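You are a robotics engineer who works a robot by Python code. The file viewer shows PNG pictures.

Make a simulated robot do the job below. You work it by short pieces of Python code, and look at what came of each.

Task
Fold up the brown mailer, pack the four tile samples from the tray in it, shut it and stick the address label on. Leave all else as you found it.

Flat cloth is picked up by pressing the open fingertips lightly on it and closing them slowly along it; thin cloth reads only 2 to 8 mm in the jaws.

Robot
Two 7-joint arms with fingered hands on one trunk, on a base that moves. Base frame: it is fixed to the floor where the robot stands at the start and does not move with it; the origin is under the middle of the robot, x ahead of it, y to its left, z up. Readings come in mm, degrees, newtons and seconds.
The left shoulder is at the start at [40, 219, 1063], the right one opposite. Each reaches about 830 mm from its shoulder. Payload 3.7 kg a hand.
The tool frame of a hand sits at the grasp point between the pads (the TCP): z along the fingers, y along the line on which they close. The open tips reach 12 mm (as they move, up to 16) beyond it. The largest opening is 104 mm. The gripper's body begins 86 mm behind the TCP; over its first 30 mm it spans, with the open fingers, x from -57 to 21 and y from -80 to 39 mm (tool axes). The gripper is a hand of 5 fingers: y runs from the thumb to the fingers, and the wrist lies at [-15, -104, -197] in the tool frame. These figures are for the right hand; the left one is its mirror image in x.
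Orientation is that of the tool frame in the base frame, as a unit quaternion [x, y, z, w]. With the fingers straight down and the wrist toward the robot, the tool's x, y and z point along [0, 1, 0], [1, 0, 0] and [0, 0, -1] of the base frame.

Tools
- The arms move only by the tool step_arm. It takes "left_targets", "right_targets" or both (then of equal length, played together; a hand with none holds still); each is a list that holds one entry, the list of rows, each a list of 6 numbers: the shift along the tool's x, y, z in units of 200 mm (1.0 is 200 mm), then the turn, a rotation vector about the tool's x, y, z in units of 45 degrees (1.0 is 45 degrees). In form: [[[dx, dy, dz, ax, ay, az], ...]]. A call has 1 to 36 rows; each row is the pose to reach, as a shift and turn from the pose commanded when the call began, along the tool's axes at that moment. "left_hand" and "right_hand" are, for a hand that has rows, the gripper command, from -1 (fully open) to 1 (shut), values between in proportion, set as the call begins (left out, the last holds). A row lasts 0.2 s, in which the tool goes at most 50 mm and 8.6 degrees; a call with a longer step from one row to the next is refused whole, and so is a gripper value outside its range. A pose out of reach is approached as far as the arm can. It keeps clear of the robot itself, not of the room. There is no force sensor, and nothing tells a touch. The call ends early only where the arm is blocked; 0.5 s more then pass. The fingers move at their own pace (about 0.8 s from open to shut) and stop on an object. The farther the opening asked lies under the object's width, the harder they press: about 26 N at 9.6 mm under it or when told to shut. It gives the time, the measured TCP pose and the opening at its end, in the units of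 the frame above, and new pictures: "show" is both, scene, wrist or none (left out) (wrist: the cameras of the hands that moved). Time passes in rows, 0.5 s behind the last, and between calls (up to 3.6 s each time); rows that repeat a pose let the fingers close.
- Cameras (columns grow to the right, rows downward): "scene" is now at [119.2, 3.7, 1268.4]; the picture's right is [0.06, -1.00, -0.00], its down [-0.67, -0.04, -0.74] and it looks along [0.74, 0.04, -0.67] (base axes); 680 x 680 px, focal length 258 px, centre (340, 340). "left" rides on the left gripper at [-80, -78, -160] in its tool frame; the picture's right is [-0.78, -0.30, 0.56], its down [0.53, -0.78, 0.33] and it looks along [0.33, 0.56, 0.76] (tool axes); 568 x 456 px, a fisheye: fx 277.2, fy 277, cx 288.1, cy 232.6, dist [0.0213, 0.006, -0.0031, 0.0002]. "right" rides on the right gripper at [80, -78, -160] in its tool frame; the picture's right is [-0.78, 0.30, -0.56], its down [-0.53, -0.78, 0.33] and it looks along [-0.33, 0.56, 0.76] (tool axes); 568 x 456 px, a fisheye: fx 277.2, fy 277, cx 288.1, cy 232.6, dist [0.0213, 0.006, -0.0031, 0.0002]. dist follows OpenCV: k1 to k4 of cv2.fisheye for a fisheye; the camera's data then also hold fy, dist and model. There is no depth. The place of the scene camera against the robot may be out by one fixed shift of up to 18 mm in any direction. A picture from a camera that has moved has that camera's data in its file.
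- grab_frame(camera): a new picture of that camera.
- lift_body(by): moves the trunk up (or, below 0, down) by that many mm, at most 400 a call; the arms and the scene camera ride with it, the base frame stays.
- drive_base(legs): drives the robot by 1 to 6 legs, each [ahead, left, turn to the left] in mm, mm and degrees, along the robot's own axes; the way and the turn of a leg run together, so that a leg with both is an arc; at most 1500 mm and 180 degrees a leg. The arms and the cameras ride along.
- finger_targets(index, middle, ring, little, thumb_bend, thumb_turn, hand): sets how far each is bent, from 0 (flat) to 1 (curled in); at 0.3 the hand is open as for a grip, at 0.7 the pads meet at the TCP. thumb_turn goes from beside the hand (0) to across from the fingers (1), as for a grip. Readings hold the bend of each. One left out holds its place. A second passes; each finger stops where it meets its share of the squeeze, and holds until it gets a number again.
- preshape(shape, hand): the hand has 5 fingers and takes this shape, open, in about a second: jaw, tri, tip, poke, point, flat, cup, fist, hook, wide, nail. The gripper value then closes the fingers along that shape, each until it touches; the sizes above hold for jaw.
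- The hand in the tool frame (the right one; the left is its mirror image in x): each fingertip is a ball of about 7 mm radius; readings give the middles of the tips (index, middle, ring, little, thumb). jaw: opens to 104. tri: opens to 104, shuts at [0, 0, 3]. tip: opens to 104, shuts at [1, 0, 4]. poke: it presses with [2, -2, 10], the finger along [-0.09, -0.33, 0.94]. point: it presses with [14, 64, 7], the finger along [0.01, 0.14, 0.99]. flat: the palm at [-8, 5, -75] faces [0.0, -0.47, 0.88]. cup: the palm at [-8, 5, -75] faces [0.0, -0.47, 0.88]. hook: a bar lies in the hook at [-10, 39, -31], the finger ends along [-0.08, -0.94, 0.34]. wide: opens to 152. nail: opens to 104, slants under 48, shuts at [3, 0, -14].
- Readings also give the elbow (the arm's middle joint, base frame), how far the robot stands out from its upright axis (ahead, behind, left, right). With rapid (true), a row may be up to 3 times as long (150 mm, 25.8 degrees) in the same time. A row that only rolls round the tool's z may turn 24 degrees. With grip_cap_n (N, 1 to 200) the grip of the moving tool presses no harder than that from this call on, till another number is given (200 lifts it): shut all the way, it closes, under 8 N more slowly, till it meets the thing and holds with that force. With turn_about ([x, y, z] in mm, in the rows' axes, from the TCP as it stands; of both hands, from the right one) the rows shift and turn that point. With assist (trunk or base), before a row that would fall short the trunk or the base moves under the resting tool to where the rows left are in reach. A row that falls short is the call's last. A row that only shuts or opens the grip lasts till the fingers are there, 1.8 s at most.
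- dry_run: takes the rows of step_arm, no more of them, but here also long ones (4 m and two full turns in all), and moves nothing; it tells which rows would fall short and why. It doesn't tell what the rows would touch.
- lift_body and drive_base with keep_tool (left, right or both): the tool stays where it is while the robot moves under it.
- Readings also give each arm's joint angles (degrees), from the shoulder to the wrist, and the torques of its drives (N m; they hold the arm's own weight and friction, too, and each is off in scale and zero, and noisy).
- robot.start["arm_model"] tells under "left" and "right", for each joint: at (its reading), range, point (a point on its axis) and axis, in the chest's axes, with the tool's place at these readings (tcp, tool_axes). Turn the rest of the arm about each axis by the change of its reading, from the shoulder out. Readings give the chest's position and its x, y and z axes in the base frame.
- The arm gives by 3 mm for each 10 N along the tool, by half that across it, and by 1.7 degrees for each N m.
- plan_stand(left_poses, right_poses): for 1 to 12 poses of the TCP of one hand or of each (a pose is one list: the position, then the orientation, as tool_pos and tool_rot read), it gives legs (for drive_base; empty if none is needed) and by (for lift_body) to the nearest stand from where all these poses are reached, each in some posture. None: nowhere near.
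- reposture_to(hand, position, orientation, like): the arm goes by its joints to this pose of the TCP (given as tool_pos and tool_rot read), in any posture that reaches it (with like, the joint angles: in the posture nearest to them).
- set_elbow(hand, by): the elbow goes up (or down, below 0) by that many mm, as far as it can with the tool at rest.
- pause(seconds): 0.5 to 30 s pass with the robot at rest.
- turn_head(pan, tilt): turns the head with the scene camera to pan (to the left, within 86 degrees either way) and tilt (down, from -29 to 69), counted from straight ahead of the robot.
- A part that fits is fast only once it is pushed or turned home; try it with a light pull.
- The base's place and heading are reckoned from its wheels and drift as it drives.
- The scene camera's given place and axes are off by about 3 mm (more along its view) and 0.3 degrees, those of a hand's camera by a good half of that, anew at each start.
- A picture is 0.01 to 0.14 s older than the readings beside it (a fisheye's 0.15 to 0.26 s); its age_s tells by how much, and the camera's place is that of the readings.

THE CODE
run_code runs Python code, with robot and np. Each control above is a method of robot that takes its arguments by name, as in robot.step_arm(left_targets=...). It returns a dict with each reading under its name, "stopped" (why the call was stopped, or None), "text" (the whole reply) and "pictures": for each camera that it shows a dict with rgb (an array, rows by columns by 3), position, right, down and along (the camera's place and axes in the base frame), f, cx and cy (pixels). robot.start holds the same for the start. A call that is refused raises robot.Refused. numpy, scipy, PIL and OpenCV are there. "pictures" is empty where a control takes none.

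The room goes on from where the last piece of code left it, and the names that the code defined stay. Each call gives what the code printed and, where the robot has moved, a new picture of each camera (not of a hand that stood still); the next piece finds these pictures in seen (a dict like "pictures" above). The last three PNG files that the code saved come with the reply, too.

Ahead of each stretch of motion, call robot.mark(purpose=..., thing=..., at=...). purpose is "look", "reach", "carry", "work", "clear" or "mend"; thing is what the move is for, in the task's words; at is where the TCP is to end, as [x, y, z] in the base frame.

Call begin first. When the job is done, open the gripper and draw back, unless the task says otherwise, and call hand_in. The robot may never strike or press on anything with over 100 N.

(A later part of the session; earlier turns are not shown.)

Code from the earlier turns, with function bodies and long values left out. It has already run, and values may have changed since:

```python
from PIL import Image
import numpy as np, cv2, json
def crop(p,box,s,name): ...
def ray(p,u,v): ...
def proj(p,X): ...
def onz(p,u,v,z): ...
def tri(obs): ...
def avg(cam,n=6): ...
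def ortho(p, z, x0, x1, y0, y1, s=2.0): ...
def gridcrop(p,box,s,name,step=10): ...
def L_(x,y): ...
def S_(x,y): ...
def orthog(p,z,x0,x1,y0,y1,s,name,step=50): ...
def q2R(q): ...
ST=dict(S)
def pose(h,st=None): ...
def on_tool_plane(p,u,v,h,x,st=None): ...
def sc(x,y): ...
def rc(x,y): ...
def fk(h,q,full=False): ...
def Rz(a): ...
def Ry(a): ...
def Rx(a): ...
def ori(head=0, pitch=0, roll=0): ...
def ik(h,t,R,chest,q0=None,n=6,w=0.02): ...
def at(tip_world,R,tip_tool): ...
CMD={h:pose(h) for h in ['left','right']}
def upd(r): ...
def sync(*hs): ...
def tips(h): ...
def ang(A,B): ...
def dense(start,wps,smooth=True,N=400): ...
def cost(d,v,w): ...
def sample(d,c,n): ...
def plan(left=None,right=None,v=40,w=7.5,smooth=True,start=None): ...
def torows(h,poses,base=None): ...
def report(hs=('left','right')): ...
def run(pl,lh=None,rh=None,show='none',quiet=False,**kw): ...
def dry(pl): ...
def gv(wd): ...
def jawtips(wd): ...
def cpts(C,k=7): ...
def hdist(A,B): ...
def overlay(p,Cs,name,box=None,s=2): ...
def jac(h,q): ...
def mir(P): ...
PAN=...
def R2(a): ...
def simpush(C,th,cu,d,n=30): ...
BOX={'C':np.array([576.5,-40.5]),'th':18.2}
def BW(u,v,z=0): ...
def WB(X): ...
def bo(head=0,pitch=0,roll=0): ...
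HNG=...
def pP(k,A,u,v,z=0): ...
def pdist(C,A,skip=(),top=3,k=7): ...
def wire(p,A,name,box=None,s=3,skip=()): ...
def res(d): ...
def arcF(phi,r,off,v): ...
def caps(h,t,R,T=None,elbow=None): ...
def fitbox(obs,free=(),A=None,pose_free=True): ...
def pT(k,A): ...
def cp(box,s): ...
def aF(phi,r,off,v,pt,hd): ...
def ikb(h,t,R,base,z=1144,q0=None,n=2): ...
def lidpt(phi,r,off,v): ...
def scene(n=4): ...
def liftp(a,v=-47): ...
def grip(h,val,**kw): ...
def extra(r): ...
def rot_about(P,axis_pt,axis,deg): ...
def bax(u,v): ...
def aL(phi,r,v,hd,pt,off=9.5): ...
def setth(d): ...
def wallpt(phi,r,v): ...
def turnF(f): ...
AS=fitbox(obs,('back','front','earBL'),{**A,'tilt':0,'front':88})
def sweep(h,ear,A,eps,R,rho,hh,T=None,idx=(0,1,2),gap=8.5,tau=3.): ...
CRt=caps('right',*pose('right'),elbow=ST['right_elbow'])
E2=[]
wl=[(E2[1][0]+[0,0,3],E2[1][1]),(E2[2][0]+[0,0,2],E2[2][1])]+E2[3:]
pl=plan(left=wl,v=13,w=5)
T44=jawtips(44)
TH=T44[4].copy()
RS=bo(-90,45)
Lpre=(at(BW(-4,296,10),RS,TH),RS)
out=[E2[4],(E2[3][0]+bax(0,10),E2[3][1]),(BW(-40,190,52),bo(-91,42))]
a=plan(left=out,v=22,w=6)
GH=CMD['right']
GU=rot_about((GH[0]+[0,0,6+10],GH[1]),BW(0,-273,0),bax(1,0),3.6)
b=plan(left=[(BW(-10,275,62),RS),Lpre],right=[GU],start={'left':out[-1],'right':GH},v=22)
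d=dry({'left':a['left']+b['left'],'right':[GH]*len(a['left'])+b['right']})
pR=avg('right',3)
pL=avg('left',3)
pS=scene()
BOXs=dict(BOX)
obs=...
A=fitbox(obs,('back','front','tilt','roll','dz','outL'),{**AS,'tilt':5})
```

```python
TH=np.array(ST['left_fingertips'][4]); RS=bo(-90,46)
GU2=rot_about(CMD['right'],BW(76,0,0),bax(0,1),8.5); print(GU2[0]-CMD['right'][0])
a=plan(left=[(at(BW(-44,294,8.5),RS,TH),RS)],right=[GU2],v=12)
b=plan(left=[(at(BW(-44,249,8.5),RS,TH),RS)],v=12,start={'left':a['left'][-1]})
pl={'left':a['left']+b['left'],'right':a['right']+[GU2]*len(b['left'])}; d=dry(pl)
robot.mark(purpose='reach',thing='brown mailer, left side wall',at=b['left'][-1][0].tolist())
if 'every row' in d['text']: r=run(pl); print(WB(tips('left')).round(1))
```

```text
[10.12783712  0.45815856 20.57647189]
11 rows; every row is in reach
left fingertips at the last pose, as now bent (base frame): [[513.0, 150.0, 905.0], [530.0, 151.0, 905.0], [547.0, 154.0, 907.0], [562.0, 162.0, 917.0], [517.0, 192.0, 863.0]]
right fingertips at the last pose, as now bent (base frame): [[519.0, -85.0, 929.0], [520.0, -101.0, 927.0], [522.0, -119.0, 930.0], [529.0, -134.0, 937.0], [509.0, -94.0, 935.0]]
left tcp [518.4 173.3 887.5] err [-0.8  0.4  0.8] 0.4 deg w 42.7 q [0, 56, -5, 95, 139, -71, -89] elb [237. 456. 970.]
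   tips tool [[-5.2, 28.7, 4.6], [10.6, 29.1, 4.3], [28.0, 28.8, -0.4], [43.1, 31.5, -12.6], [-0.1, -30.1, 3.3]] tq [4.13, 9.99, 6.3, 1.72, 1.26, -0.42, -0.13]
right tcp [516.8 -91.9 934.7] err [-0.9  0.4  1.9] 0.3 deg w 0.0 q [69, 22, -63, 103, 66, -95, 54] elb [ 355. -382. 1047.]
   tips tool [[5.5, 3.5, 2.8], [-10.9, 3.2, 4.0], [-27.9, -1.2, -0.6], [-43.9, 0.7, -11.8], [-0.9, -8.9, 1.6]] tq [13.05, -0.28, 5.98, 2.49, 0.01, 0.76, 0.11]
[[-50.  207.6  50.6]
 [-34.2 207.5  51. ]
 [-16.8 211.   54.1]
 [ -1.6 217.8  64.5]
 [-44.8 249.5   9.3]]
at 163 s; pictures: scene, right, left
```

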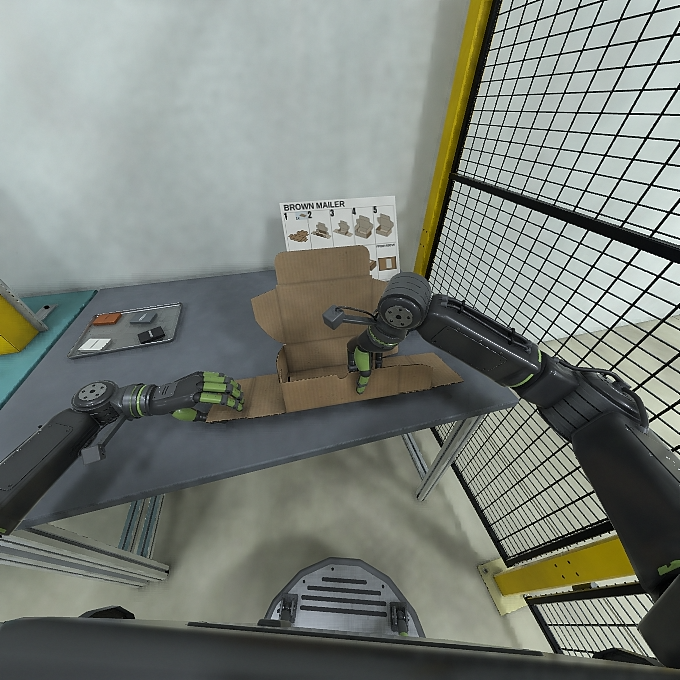

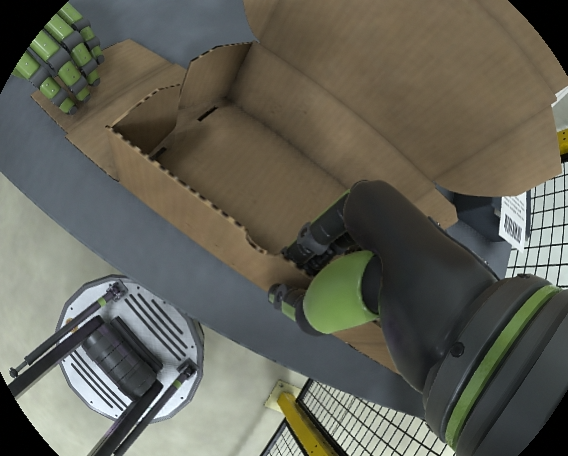

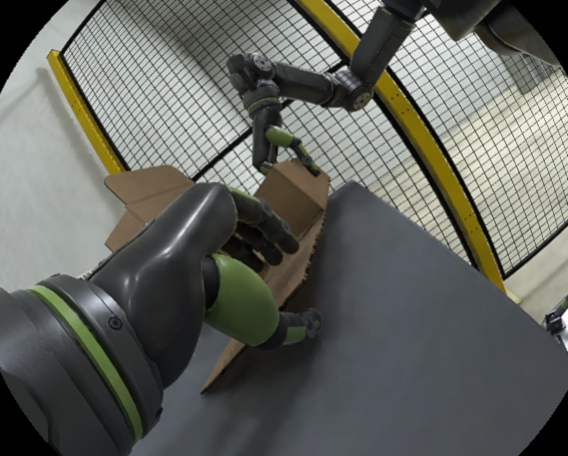

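```python
GH2=(GH[0]+[0,0,-3],GH[1])
robot.mark(purpose='work',thing='brown mailer, set it down',at=GH2[0].tolist())
r=run(plan(right=[GU,GH2],v=10))
pR=avg('right',3); pL=avg('left',3); pS=scene(); BOX.update(BOXs); wire(pR,{**AS,'outL':11,'earFL':83,'earBL':80},'a.png',(0,0,480,300),2.5 and 2)
```

```text
right tcp [507.5 -89.  885.9] err [-0.1  0.6  7.6] 0.5 deg w 0.0 q [64, 24, -69, 111, 52, -90, 58] elb [ 337. -390. 1020.]
   tips tool [[5.4, 2.6, 4.5], [-11.6, 3.0, 3.2], [-28.3, 0.1, 0.2], [-43.9, 0.7, -11.8], [-0.8, -9.6, 1.9]] tq [8.79, -0.29, 2.91, 1.39, 0.01, 0.65, 0.03]
at 165 s; pictures: scene, right, a.png
```

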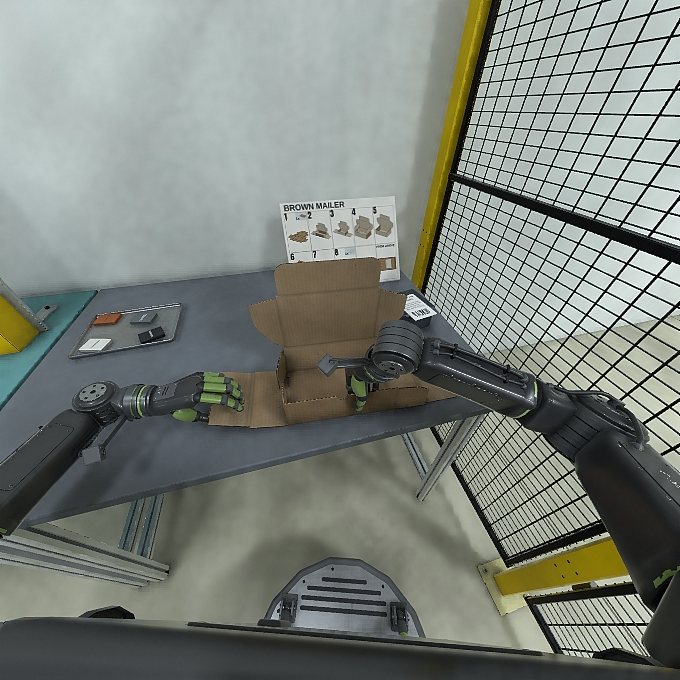

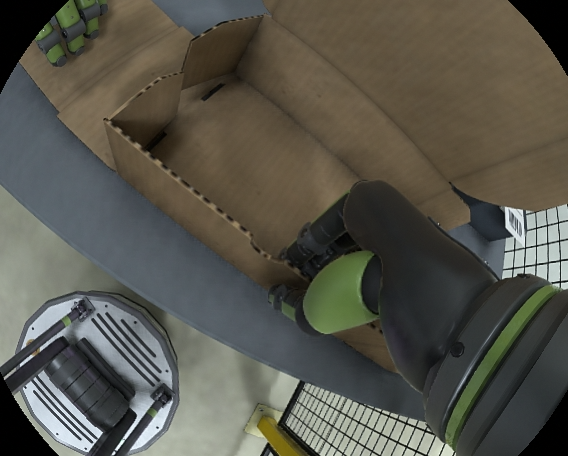

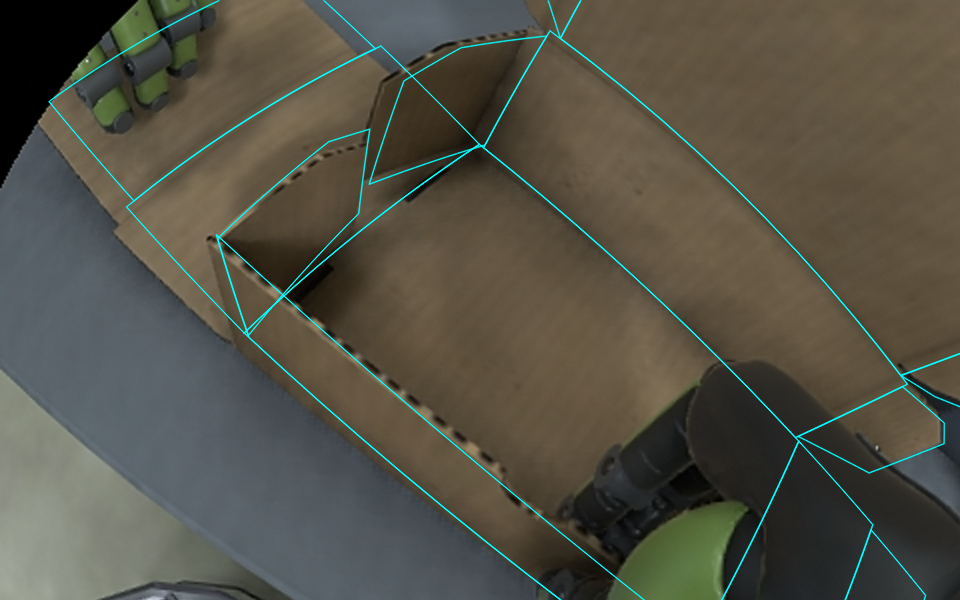

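```python
r_=cp((0,0),2)
obs=[(pR,(213,91.5),'base',(40,113.5)),(pR,(236,74),'base',(76,115)),(pR,(269,16),'back',(150,115)),(pR,(452,183),'back',(151,-110)),(pR,(105,120),'front',(-149,115)),(pR,(116,170),'base',(-77,117,-1)),(pR,(57,116),'outL',(-76,194)),(pR,(185,25),'outL',(76,194)),(pR,(182,89),'earBL',(78,188)),(pR,(183,72),'earFL',(-132,188)),(pR,(251,236),'front',(-149,10)),
(pS,(209,425),'inL',(-72,272)),(pS,(249,305),'wingL',(271,174)),(pS,(407,294),'wingR',(271,-174))]
AS=fitbox(obs,('back','front','outL','inL','earBL','earFL'),{**AS,'outL':6,'earFL':83,'earBL':80})
def arcS(phi,r,off,u,sv=1):
    c,s=np.cos(np.radians(phi)),np.sin(np.radians(phi)); return BW(u,sv*(118+r*c+off*s),r*s-off*c)
print(WB(tips('left')).round(0))
wl=[]
for phi,r_1,u,pt in [(20,128,-44,50),(40,126,-42,50),(62,126,-38,48),(85,126,-34,46)]:
    R=bo(-90,pt); wl.append((at(arcS(phi,r_1,9.5,u),R,TH),R)); C=caps('left',*wl[-1]); print(phi,pdist(C,{**AS,'outL':phi,'inL':4},top=2),hdist(C,CRt))
pl=plan(left=wl,v=16); d=dry(pl)
```

```text
C [577.4 -53.5] th 2.1 {'back': 78.5, 'lid': 10.6, 'front': 92.1, 'earBR': -24.7, 'earBL': 80.2, 'earFR': -1.3, 'earFL': 85.8, 'wingR': 0.3, 'wingL': -21.1, 'tuck': 0.8, 'tilt': 0, 'outL': 9.2, 'inL': 7.0} res [ 0.4  0.3 -0.5 -0.4 -0.  -1.6 -3.5 -0.5  1.8 -0.7  1.7  3.5  1.8 -3.1
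 -1.4  1.7 -2.8  2.6  0.8 -1.2 -1.5  1.1 -0.4  0.   1.3 -4.1 -0.1 -0.6]
[[-58. 206.  50.]
 [-42. 206.  50.]
 [-25. 209.  53.]
 [-10. 216.  64.]
 [-53. 248.   8.]]
20 [(-0.2, 'inL', 'th'), (41.0, 'outL', 'th')] (193.9, 'p0', 'cam')
40 [(2.9, 'inL', 'th'), (38.9, 'outL', 'th')] (161.1, 'p0', 'cam')
62 [(2.9, 'inL', 'th'), (38.7, 'outL', 'th')] (121.3, 'p0', 'cam')
85 [(2.9, 'inL', 'th'), (38.4, 'outL', 'th')] (81.9, 'p0', 'cam')
13 rows; every row is in reach
left fingertips at the last pose, as now bent (base frame): [[533.0, 42.0, 1021.0], [550.0, 43.0, 1021.0], [567.0, 46.0, 1024.0], [582.0, 54.0, 1033.0], [538.0, 85.0, 978.0]]
at 165 s; pictures: scene
```

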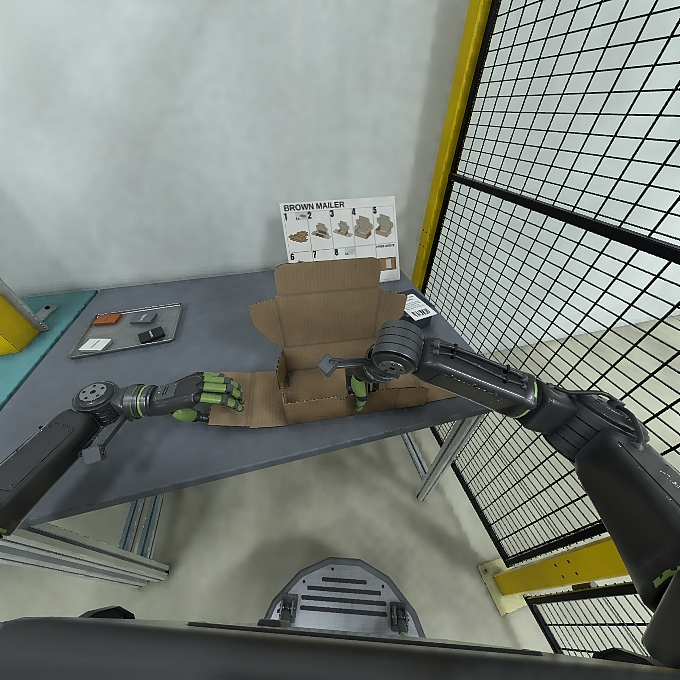

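```python
print(report())
print(BOX, AS)
print({k:(len(v) if hasattr(v,'__len__') else v) for k,v in pl.items()} if isinstance(pl,dict) else type(pl))
print(wl)
```

```text
left tcp [516.4 173.4 886.7] err [-2.8  0.5 -0. ] 0.3 deg w 44.1 q [0, 56, -5, 94, 139, -71, -89] elb [239. 456. 969.]
   tips tool [[-5.2, 28.7, 4.6], [10.6, 29.1, 4.3], [28.0, 28.8, -0.4], [43.1, 31.5, -12.6], [0.0, -30.7, 3.0]] tq [4.14, 10.63, 6.31, 2.06, 1.34, -0.52, -0.1]
right tcp [507.5 -89.  885.9] err [-0.1  0.6  7.6] 0.5 deg w 0.0 q [64, 24, -69, 111, 52, -90, 58] elb [ 337. -390. 1020.]
   tips tool [[5.4, 2.6, 4.5], [-11.6, 3.0, 3.2], [-28.3, 0.1, 0.2], [-43.9, 0.7, -11.8], [-0.8, -9.6, 1.9]] tq [8.79, -0.29, 2.91, 1.39, 0.01, 0.65, 0.03]
None
{'C': array([577.44296038, -53.49480226]), 'th': 2.0890694390949034} {'back': 78.52177013405237, 'lid': 10.593028616585723, 'front': 92.09768726633813, 'earBR': -24.705052452806026, 'earBL': 80.16408692676103, 'earFR': -1.3259250321352964, 'earFL': 85.76990059754631, 'wingR': 0.2660445264927317, 'wingL': -21.13991273287478, 'tuck': 0.7759438734186602, 'tilt': 0, 'outL': 9.182064529771383, 'inL': 7.016618551312883}
{'left': 13}
[(array([525.38077441, 169.46544499, 914.3306353 ]), array([[ 0.99933537,  0.02343158,  0.02792467],
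       [ 0.03645306, -0.64236039, -0.7655353 ],
       [ 0.        ,  0.76604444, -0.64278761]])), (array([528.14137846, 148.65047843, 953.19295346]), array([[ 0.99933537,  0.02343158,  0.02792467],
       [ 0.03645306, -0.64236039, -0.7655353 ],
       [ 0.        ,  0.76604444, -0.64278761]])), (array([533.44939546, 112.86503167, 985.6682071 ]), array([[ 0.99933537,  0.02439186,  0.0270899 ],
       [ 0.03645306, -0.66868588, -0.74265091],
       [ 0.        ,  0.74314483, -0.66913061]])), (array([ 539.19440199,   65.09982027, 1002.93705302]), array([[ 0.99933537,  0.02532242,  0.02622214],
       [ 0.03645306, -0.69419668, -0.7188617 ],
       [ 0.        ,  0.7193398 , -0.69465837]]))]
at 165 s; pictures: none, as the robot has not moved
```

```python
print(PAN); print(HNG)
p=scene(); wire(p,AS,'w.png',box=(140,250,540,560),s=3)
pl_=avg('left',3); Image.fromarray(pl_['rgb']).resize((1136,912),Image.BICUBIC).save('l.png')
Image.fromarray(p['rgb']).resize((1020,1020),Image.BICUBIC).save('s.png')
```

```text
{'base': [(-76, -118), (76, -118), (76, 118), (-76, 118)], 'front': [(-149, -115), (-76, -115), (-76, 115), (-149, 115)], 'back': [(76, -115), (151, -115), (151, 115), (76, 115)], 'lid': [(151, -109), (299, -109), (299, 109), (151, 109)], 'tuck': [(299, -104), (362, -104), (369, -95), (369, 95), (362, 104), (299, 104)], 'earFL': [(-147, 115), (-78, 115), (-78, 188), (-132, 188), (-144, 165)], 'earBL': [(78, 115), (148, 115), (146, 165), (134, 188), (78, 188)], 'wingL': [(151, 109), (292, 109), (271, 174), (215, 174), (180, 150), (160, 127)], 'outL': [(-76, 118), (76, 118), (76, 197), (-76, 197)], 'inL': [(-72, 197), (72, 197), (72, 274), (-72, 274)], 'earFR': [(-144, -165), (-132, -188), (-78, -188), (-78, -115), (-147, -115)], 'earBR': [(78, -188), (134, -188), (146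, -165), (148, -115), (78, -115)], 'wingR': [(160, -127), (180, -150), (215, -174), (271, -174), (292, -109), (151, -109)], 'outR': [(-76, -197), (76, -197), (76, -118), (-76, -118)], 'inR': [(-72, -274), (72, -274), (72, -197), (-72, -197)]}
{'front': ('base', (-76, 0), (0, 1)), 'back': ('base', (76, 0), (0, -1)), 'lid': ('back', (151, 0), (0, -1)), 'tuck': ('lid', (299, 0), (0, -1)), 'earFL': ('front', (0, 115), (1, 0)), 'earBL': ('back', (0, 115), (1, 0)), 'wingL': ('lid', (0, 109), (1, 0)), 'outL': ('base', (0, 118), (1, 0)), 'inL': ('outL', (0, 197), (1, 0)), 'earFR': ('front', (0, -115), (-1, 0)), 'earBR': ('back', (0, -115), (-1, 0)), 'wingR': ('lid', (0, -109), (-1, 0)), 'outR': ('base', (0, -118), (-1, 0)), 'inR': ('outR', (0, -197), (-1, 0))}
at 165 s; pictures: w.png, l.png, s.png
```

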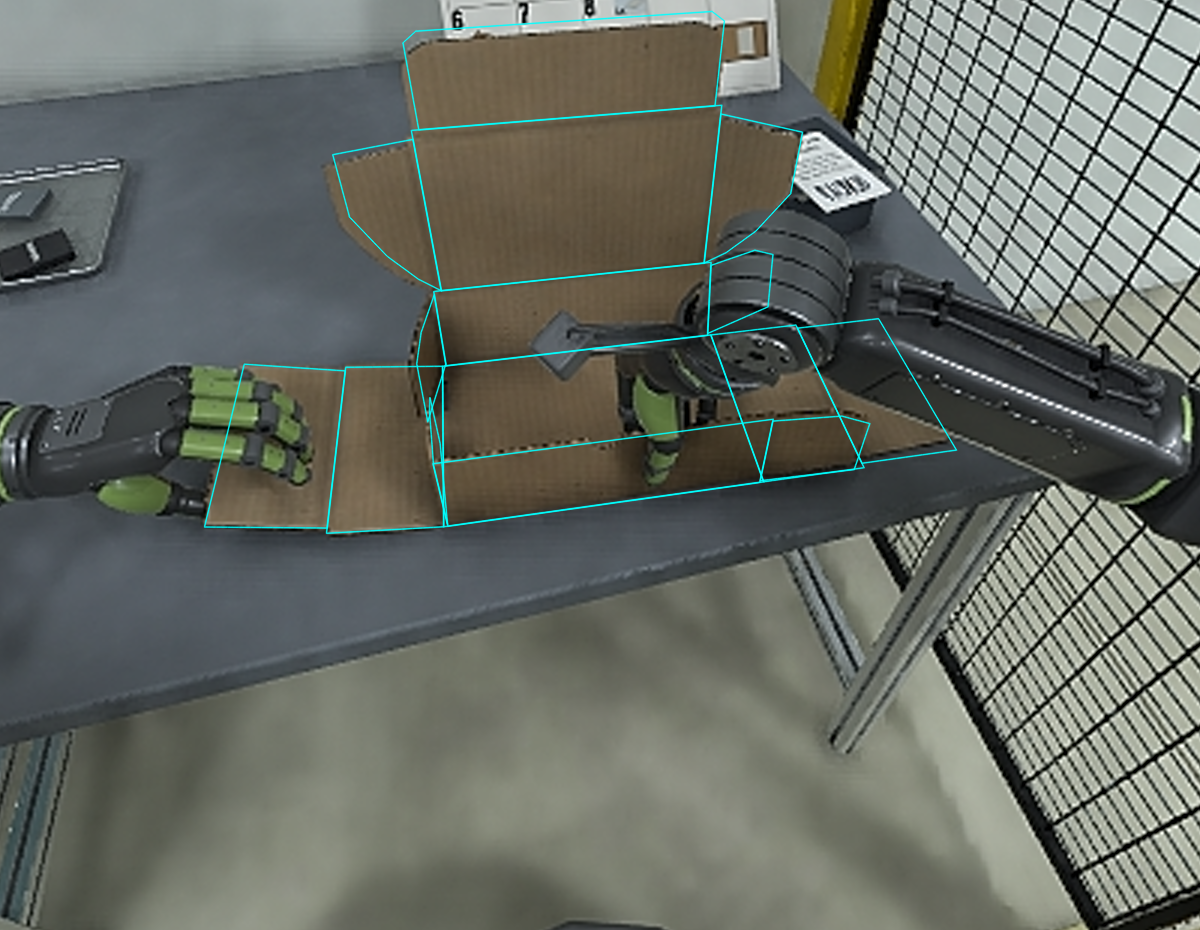

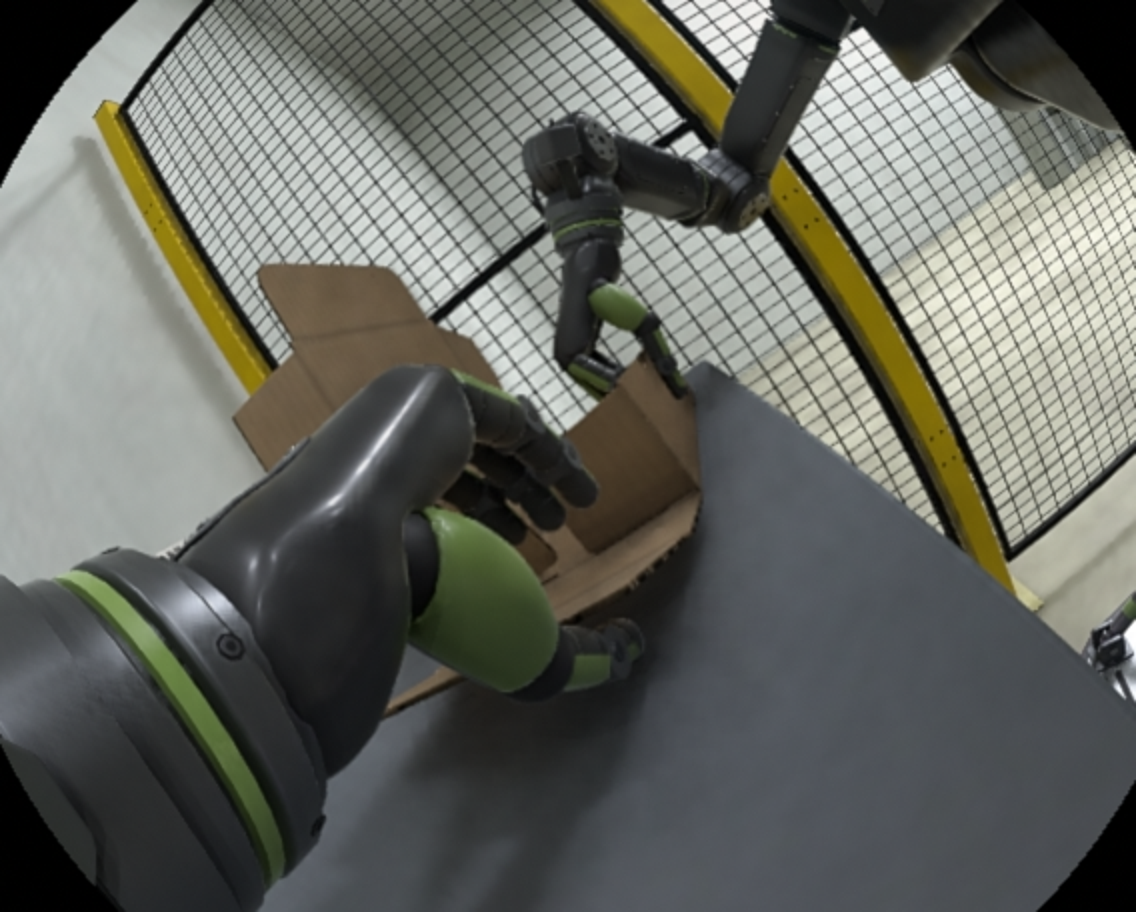

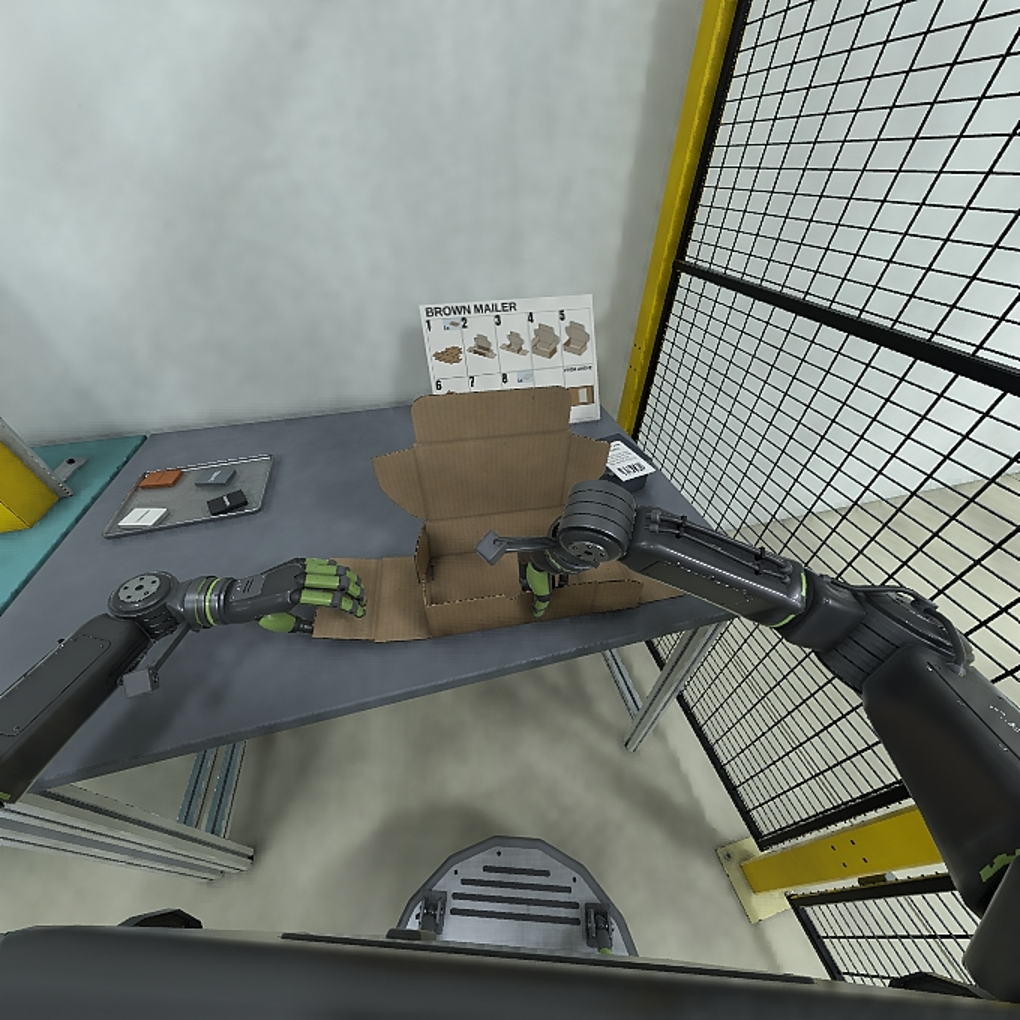

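```python
robot.mark(purpose='work',thing='left side wall of the mailer',at=[float(x) for x in pl['left'][-1][0]])
r=run(pl)
print(extra(r))
p=scene(); gridcrop(p,(180,240,460,460),4,'s.png')
```

```text
left tcp [ 537.1   66.6 1004. ] err [-2.1  1.5  1.1] 0.5 deg w 43.0 q [25, 54, -18, 108, 130, -56, -62] elb [309. 433. 978.]
   tips tool [[-5.2, 28.7, 4.6], [10.6, 29.1, 4.3], [28.0, 28.8, -0.4], [43.1, 31.5, -12.6], [1.1, -29.7, 2.6]] tq [7.0, 8.12, 6.52, 1.73, 1.01, 0.31, -0.13]
{"left joints allow a turn about the tool's z of": [150.0, -40.0]}
at 168 s; pictures: scene, left, s.png
```

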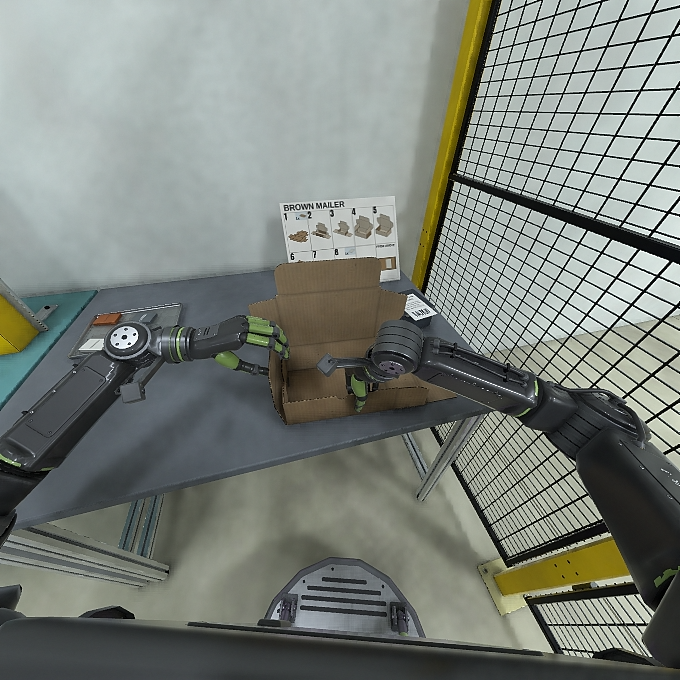

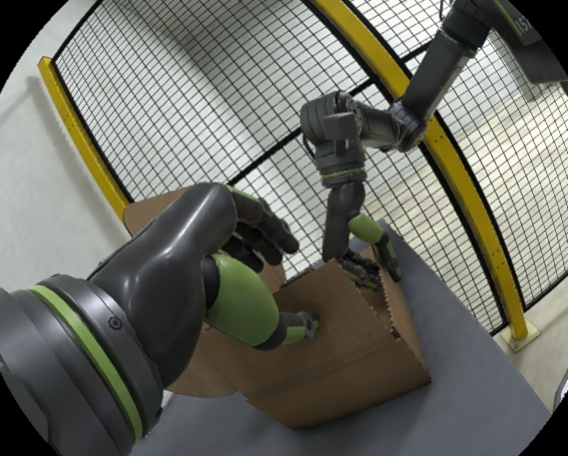

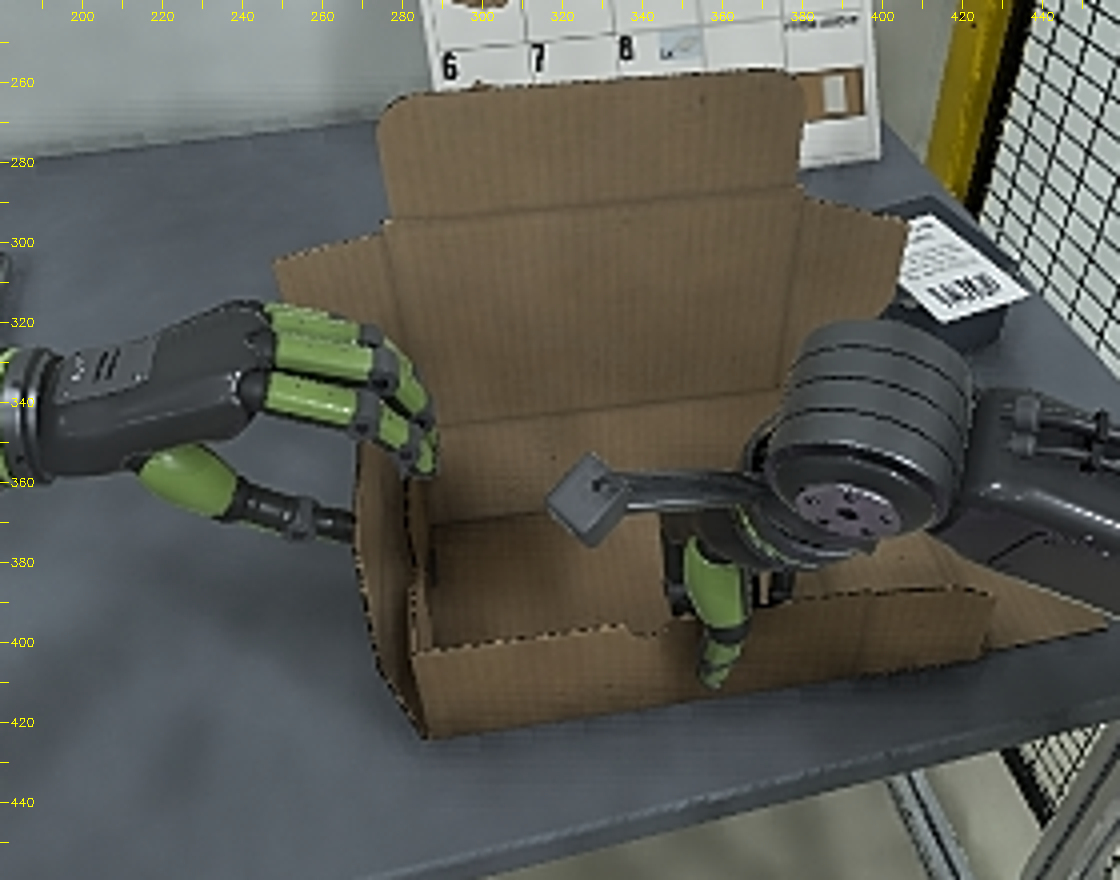

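```python
FT=np.array([2.7,28.9,4.5])  # between index and middle, opening 44
print(WB(tips('left')).round(1))
def fp(u,v,z,pt,tip=FT,hd=-90,roll=0):
    R=bo(hd,pt,roll); return (at(BW(u,v,z),R,tip),R)
wl=[fp(-40,160,166,50),fp(-15,225,152,50),fp(-2,256,128,50)]
pl=plan(left=wl,v=45)
d=dry(pl)
for t,R in wl:
    q,e,mg,el,wr=ikb('left',t,R,ST['robot x, y, heading'],q0=ST['left_joints'] if 'left_joints' in ST else None); print(q.round(),round(e,1),round(mg),el.round(),wr.round())
print([k for k in ST.keys()])
```

```text
[[-41.1  98.3 167.3]
 [-25.3  98.2 167.7]
 [ -7.9 101.8 170.6]
 [  7.3 108.6 180.9]
 [-34.9 140.1 126.4]]
4 rows; every row is in reach
left fingertips at the last pose, as now bent (base frame): [[557.0, 202.0, 983.0], [574.0, 203.0, 983.0], [590.0, 207.0, 985.0], [605.0, 215.0, 994.0], [562.0, 241.0, 938.0]]
[ 43.  78. -55. 105.  -9.  53.  82.] 0.0 39 [ 286.  494. 1092.] [ 535.  345. 1048.]
[ 42.  78. -54.  91.  -8.  67.  79.] 0.0 48 [ 283.  495. 1093.] [ 558.  411. 1034.]
[ 39.  76. -52.  82.  -9.  74.  77.] 0.0 41 [ 289.  490. 1080.] [ 570.  443. 1010.]
['stopped', 'text', 'time_s', 'left_tool_pos', 'left_tool_rot', 'left_gripper_width', 'left_shape', 'left_bend', 'left_fingertips', 'left_joint angles', 'left_joint torques', 'left_elbow', 'right_tool_pos', 'right_tool_rot', 'right_gripper_width', 'right_shape', 'right_bend', 'right_fingertips', 'right_joint angles', 'right_joint torques', 'right_elbow', 'trunk travel left (down, up)', 'robot x, y, heading', 'stands out', 'chest position', 'chest axes', 'head pan, tilt', 'pictures', 'arm_model', "left joints allow a turn about the tool's z of", "right joints allow a turn about the tool's z of"]
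at 168 s; pictures: scene
```

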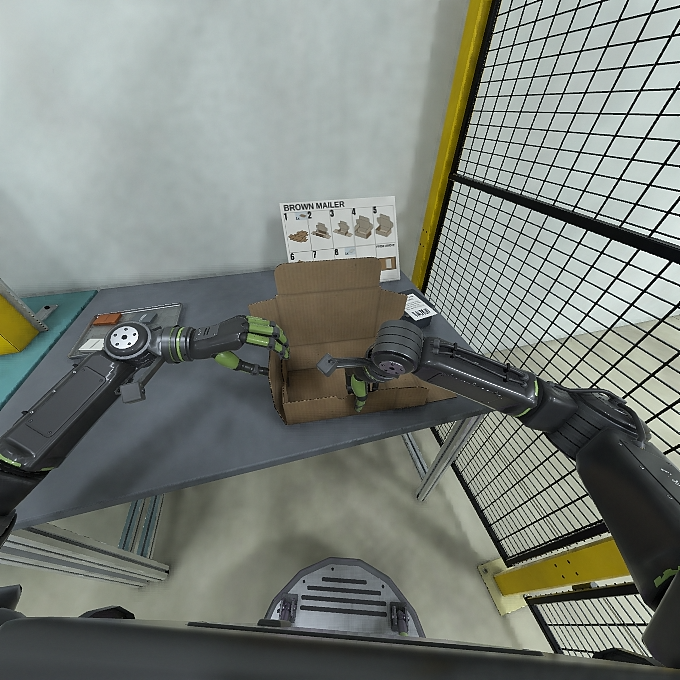

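```python
pl=plan(left=wl,v=38)
robot.mark(purpose='reach',thing='left side wall of the mailer',at=[float(x) for x in pl['left'][-1][0]])
r=run(pl)
p=scene(); gridcrop(p,(180,240,460,460),4,'s.png')
pL=avg('left',3); gridcrop(pL,(200,200,480,440),4,'l.png')
```

```text
left tcp [562.  225.  962.8] err [-0.6  0.8 -0.3] 0.1 deg w 42.5 q [14, 59, -4, 83, 144, -82, -83] elb [277. 458. 990.]
   tips tool [[-5.2, 28.7, 4.6], [10.6, 29.1, 4.3], [28.0, 28.8, -0.4], [43.1, 31.5, -12.6], [-0.5, -30.6, 3.0]] tq [6.61, 12.28, 5.95, 1.73, 1.12, -0.18, -0.05]
at 170 s; pictures: scene, left, s.png, l.png
```

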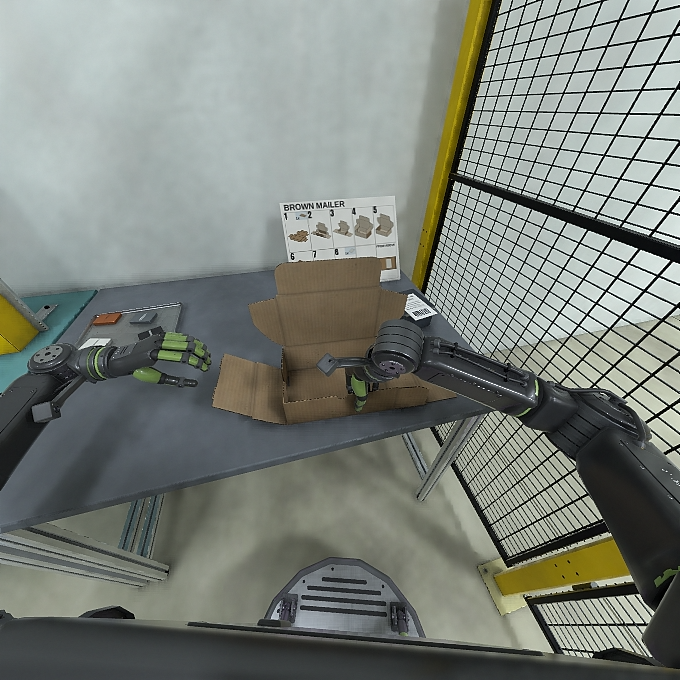

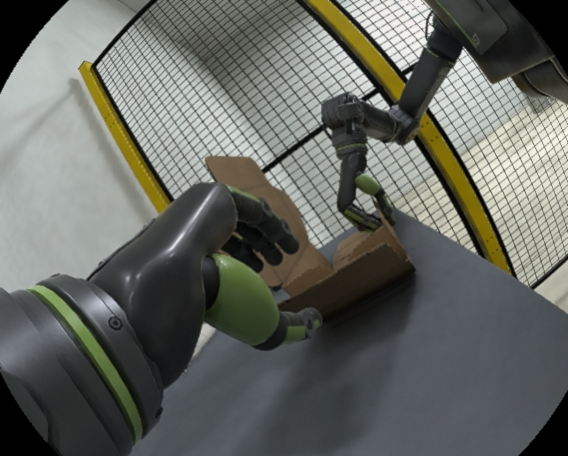

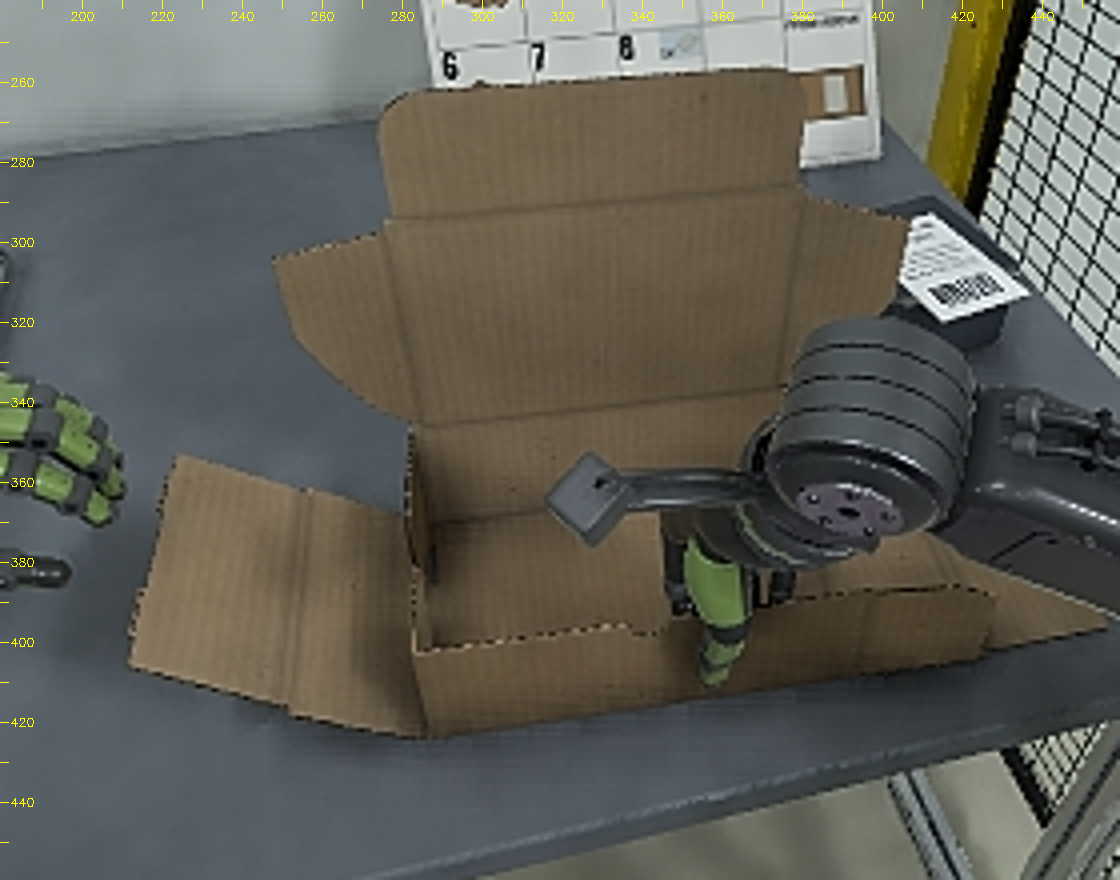

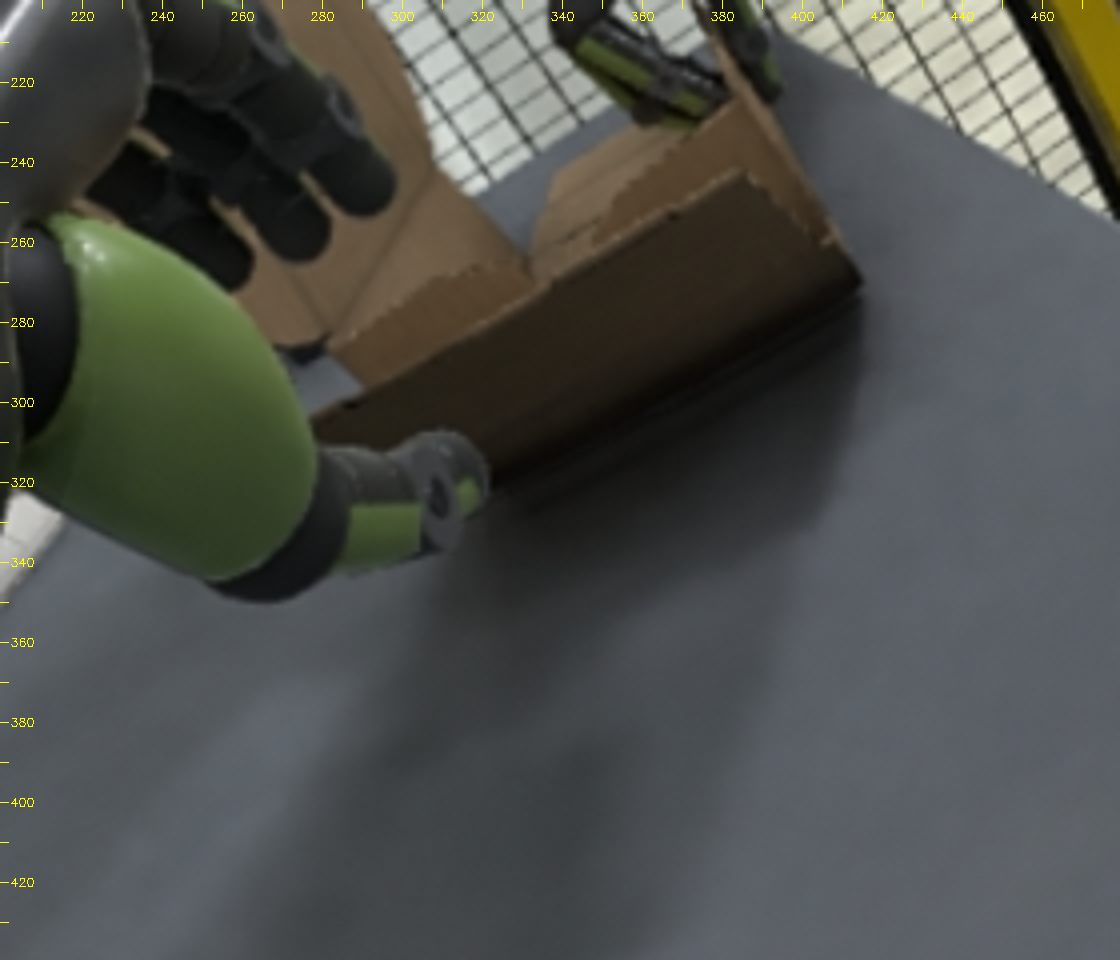

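```python
c=cp((180,240),4); c2=cp((200,200),4)
obs=[(p,c(178,456),'inL',(72,272)),(p,c(130,665),'inL',(-72,272)),(p,c(290,714),'outL',(-76,194.5)),(p,c(310,489),'outL',(76,194.5)),(p,c(424,738),'base',(-76,118)),
     (pL,c2(746,172),'inL',(-72,272)),(pL,c2(862,282),'base',(-76,118)),(p,c(412,424),'back',(151,115)),(p,c(416,652),'front',(-149,115)),(pL,c2(736,95),'front',(-149,115))]
B0=dict(BOX)
A1=fitbox(obs,['outL','inL','back','front'],AS,pose_free=False)
print(WB(pP('inL',A1,0,272)))
wire(p,A1,'w.png',box=(180,240,460,460),s=4)
wire(pL,A1,'w2.png',box=(200,140,480,400),s=4)
```

```text
C [577.4 -53.5] th 2.1 {'back': 76.0, 'lid': 10.6, 'front': 92.8, 'earBR': -24.7, 'earBL': 80.2, 'earFR': -1.3, 'earFL': 85.8, 'wingR': 0.3, 'wingL': -21.1, 'tuck': 0.8, 'tilt': 0, 'outL': 34.3, 'inL': 1.4} res [ 1.2 -0.2 -0.1  1.9  0.2 -0.   1.1  0.8  1.8  0.8  0.1 -0.3 -0.9 -1.5
  1.5  0.1  0.2  0.9 -1.1 -0.7]
[-3.48415678e-14  2.44104792e+02  8.83740794e+01]
at 170 s; pictures: w.png, w2.png
```

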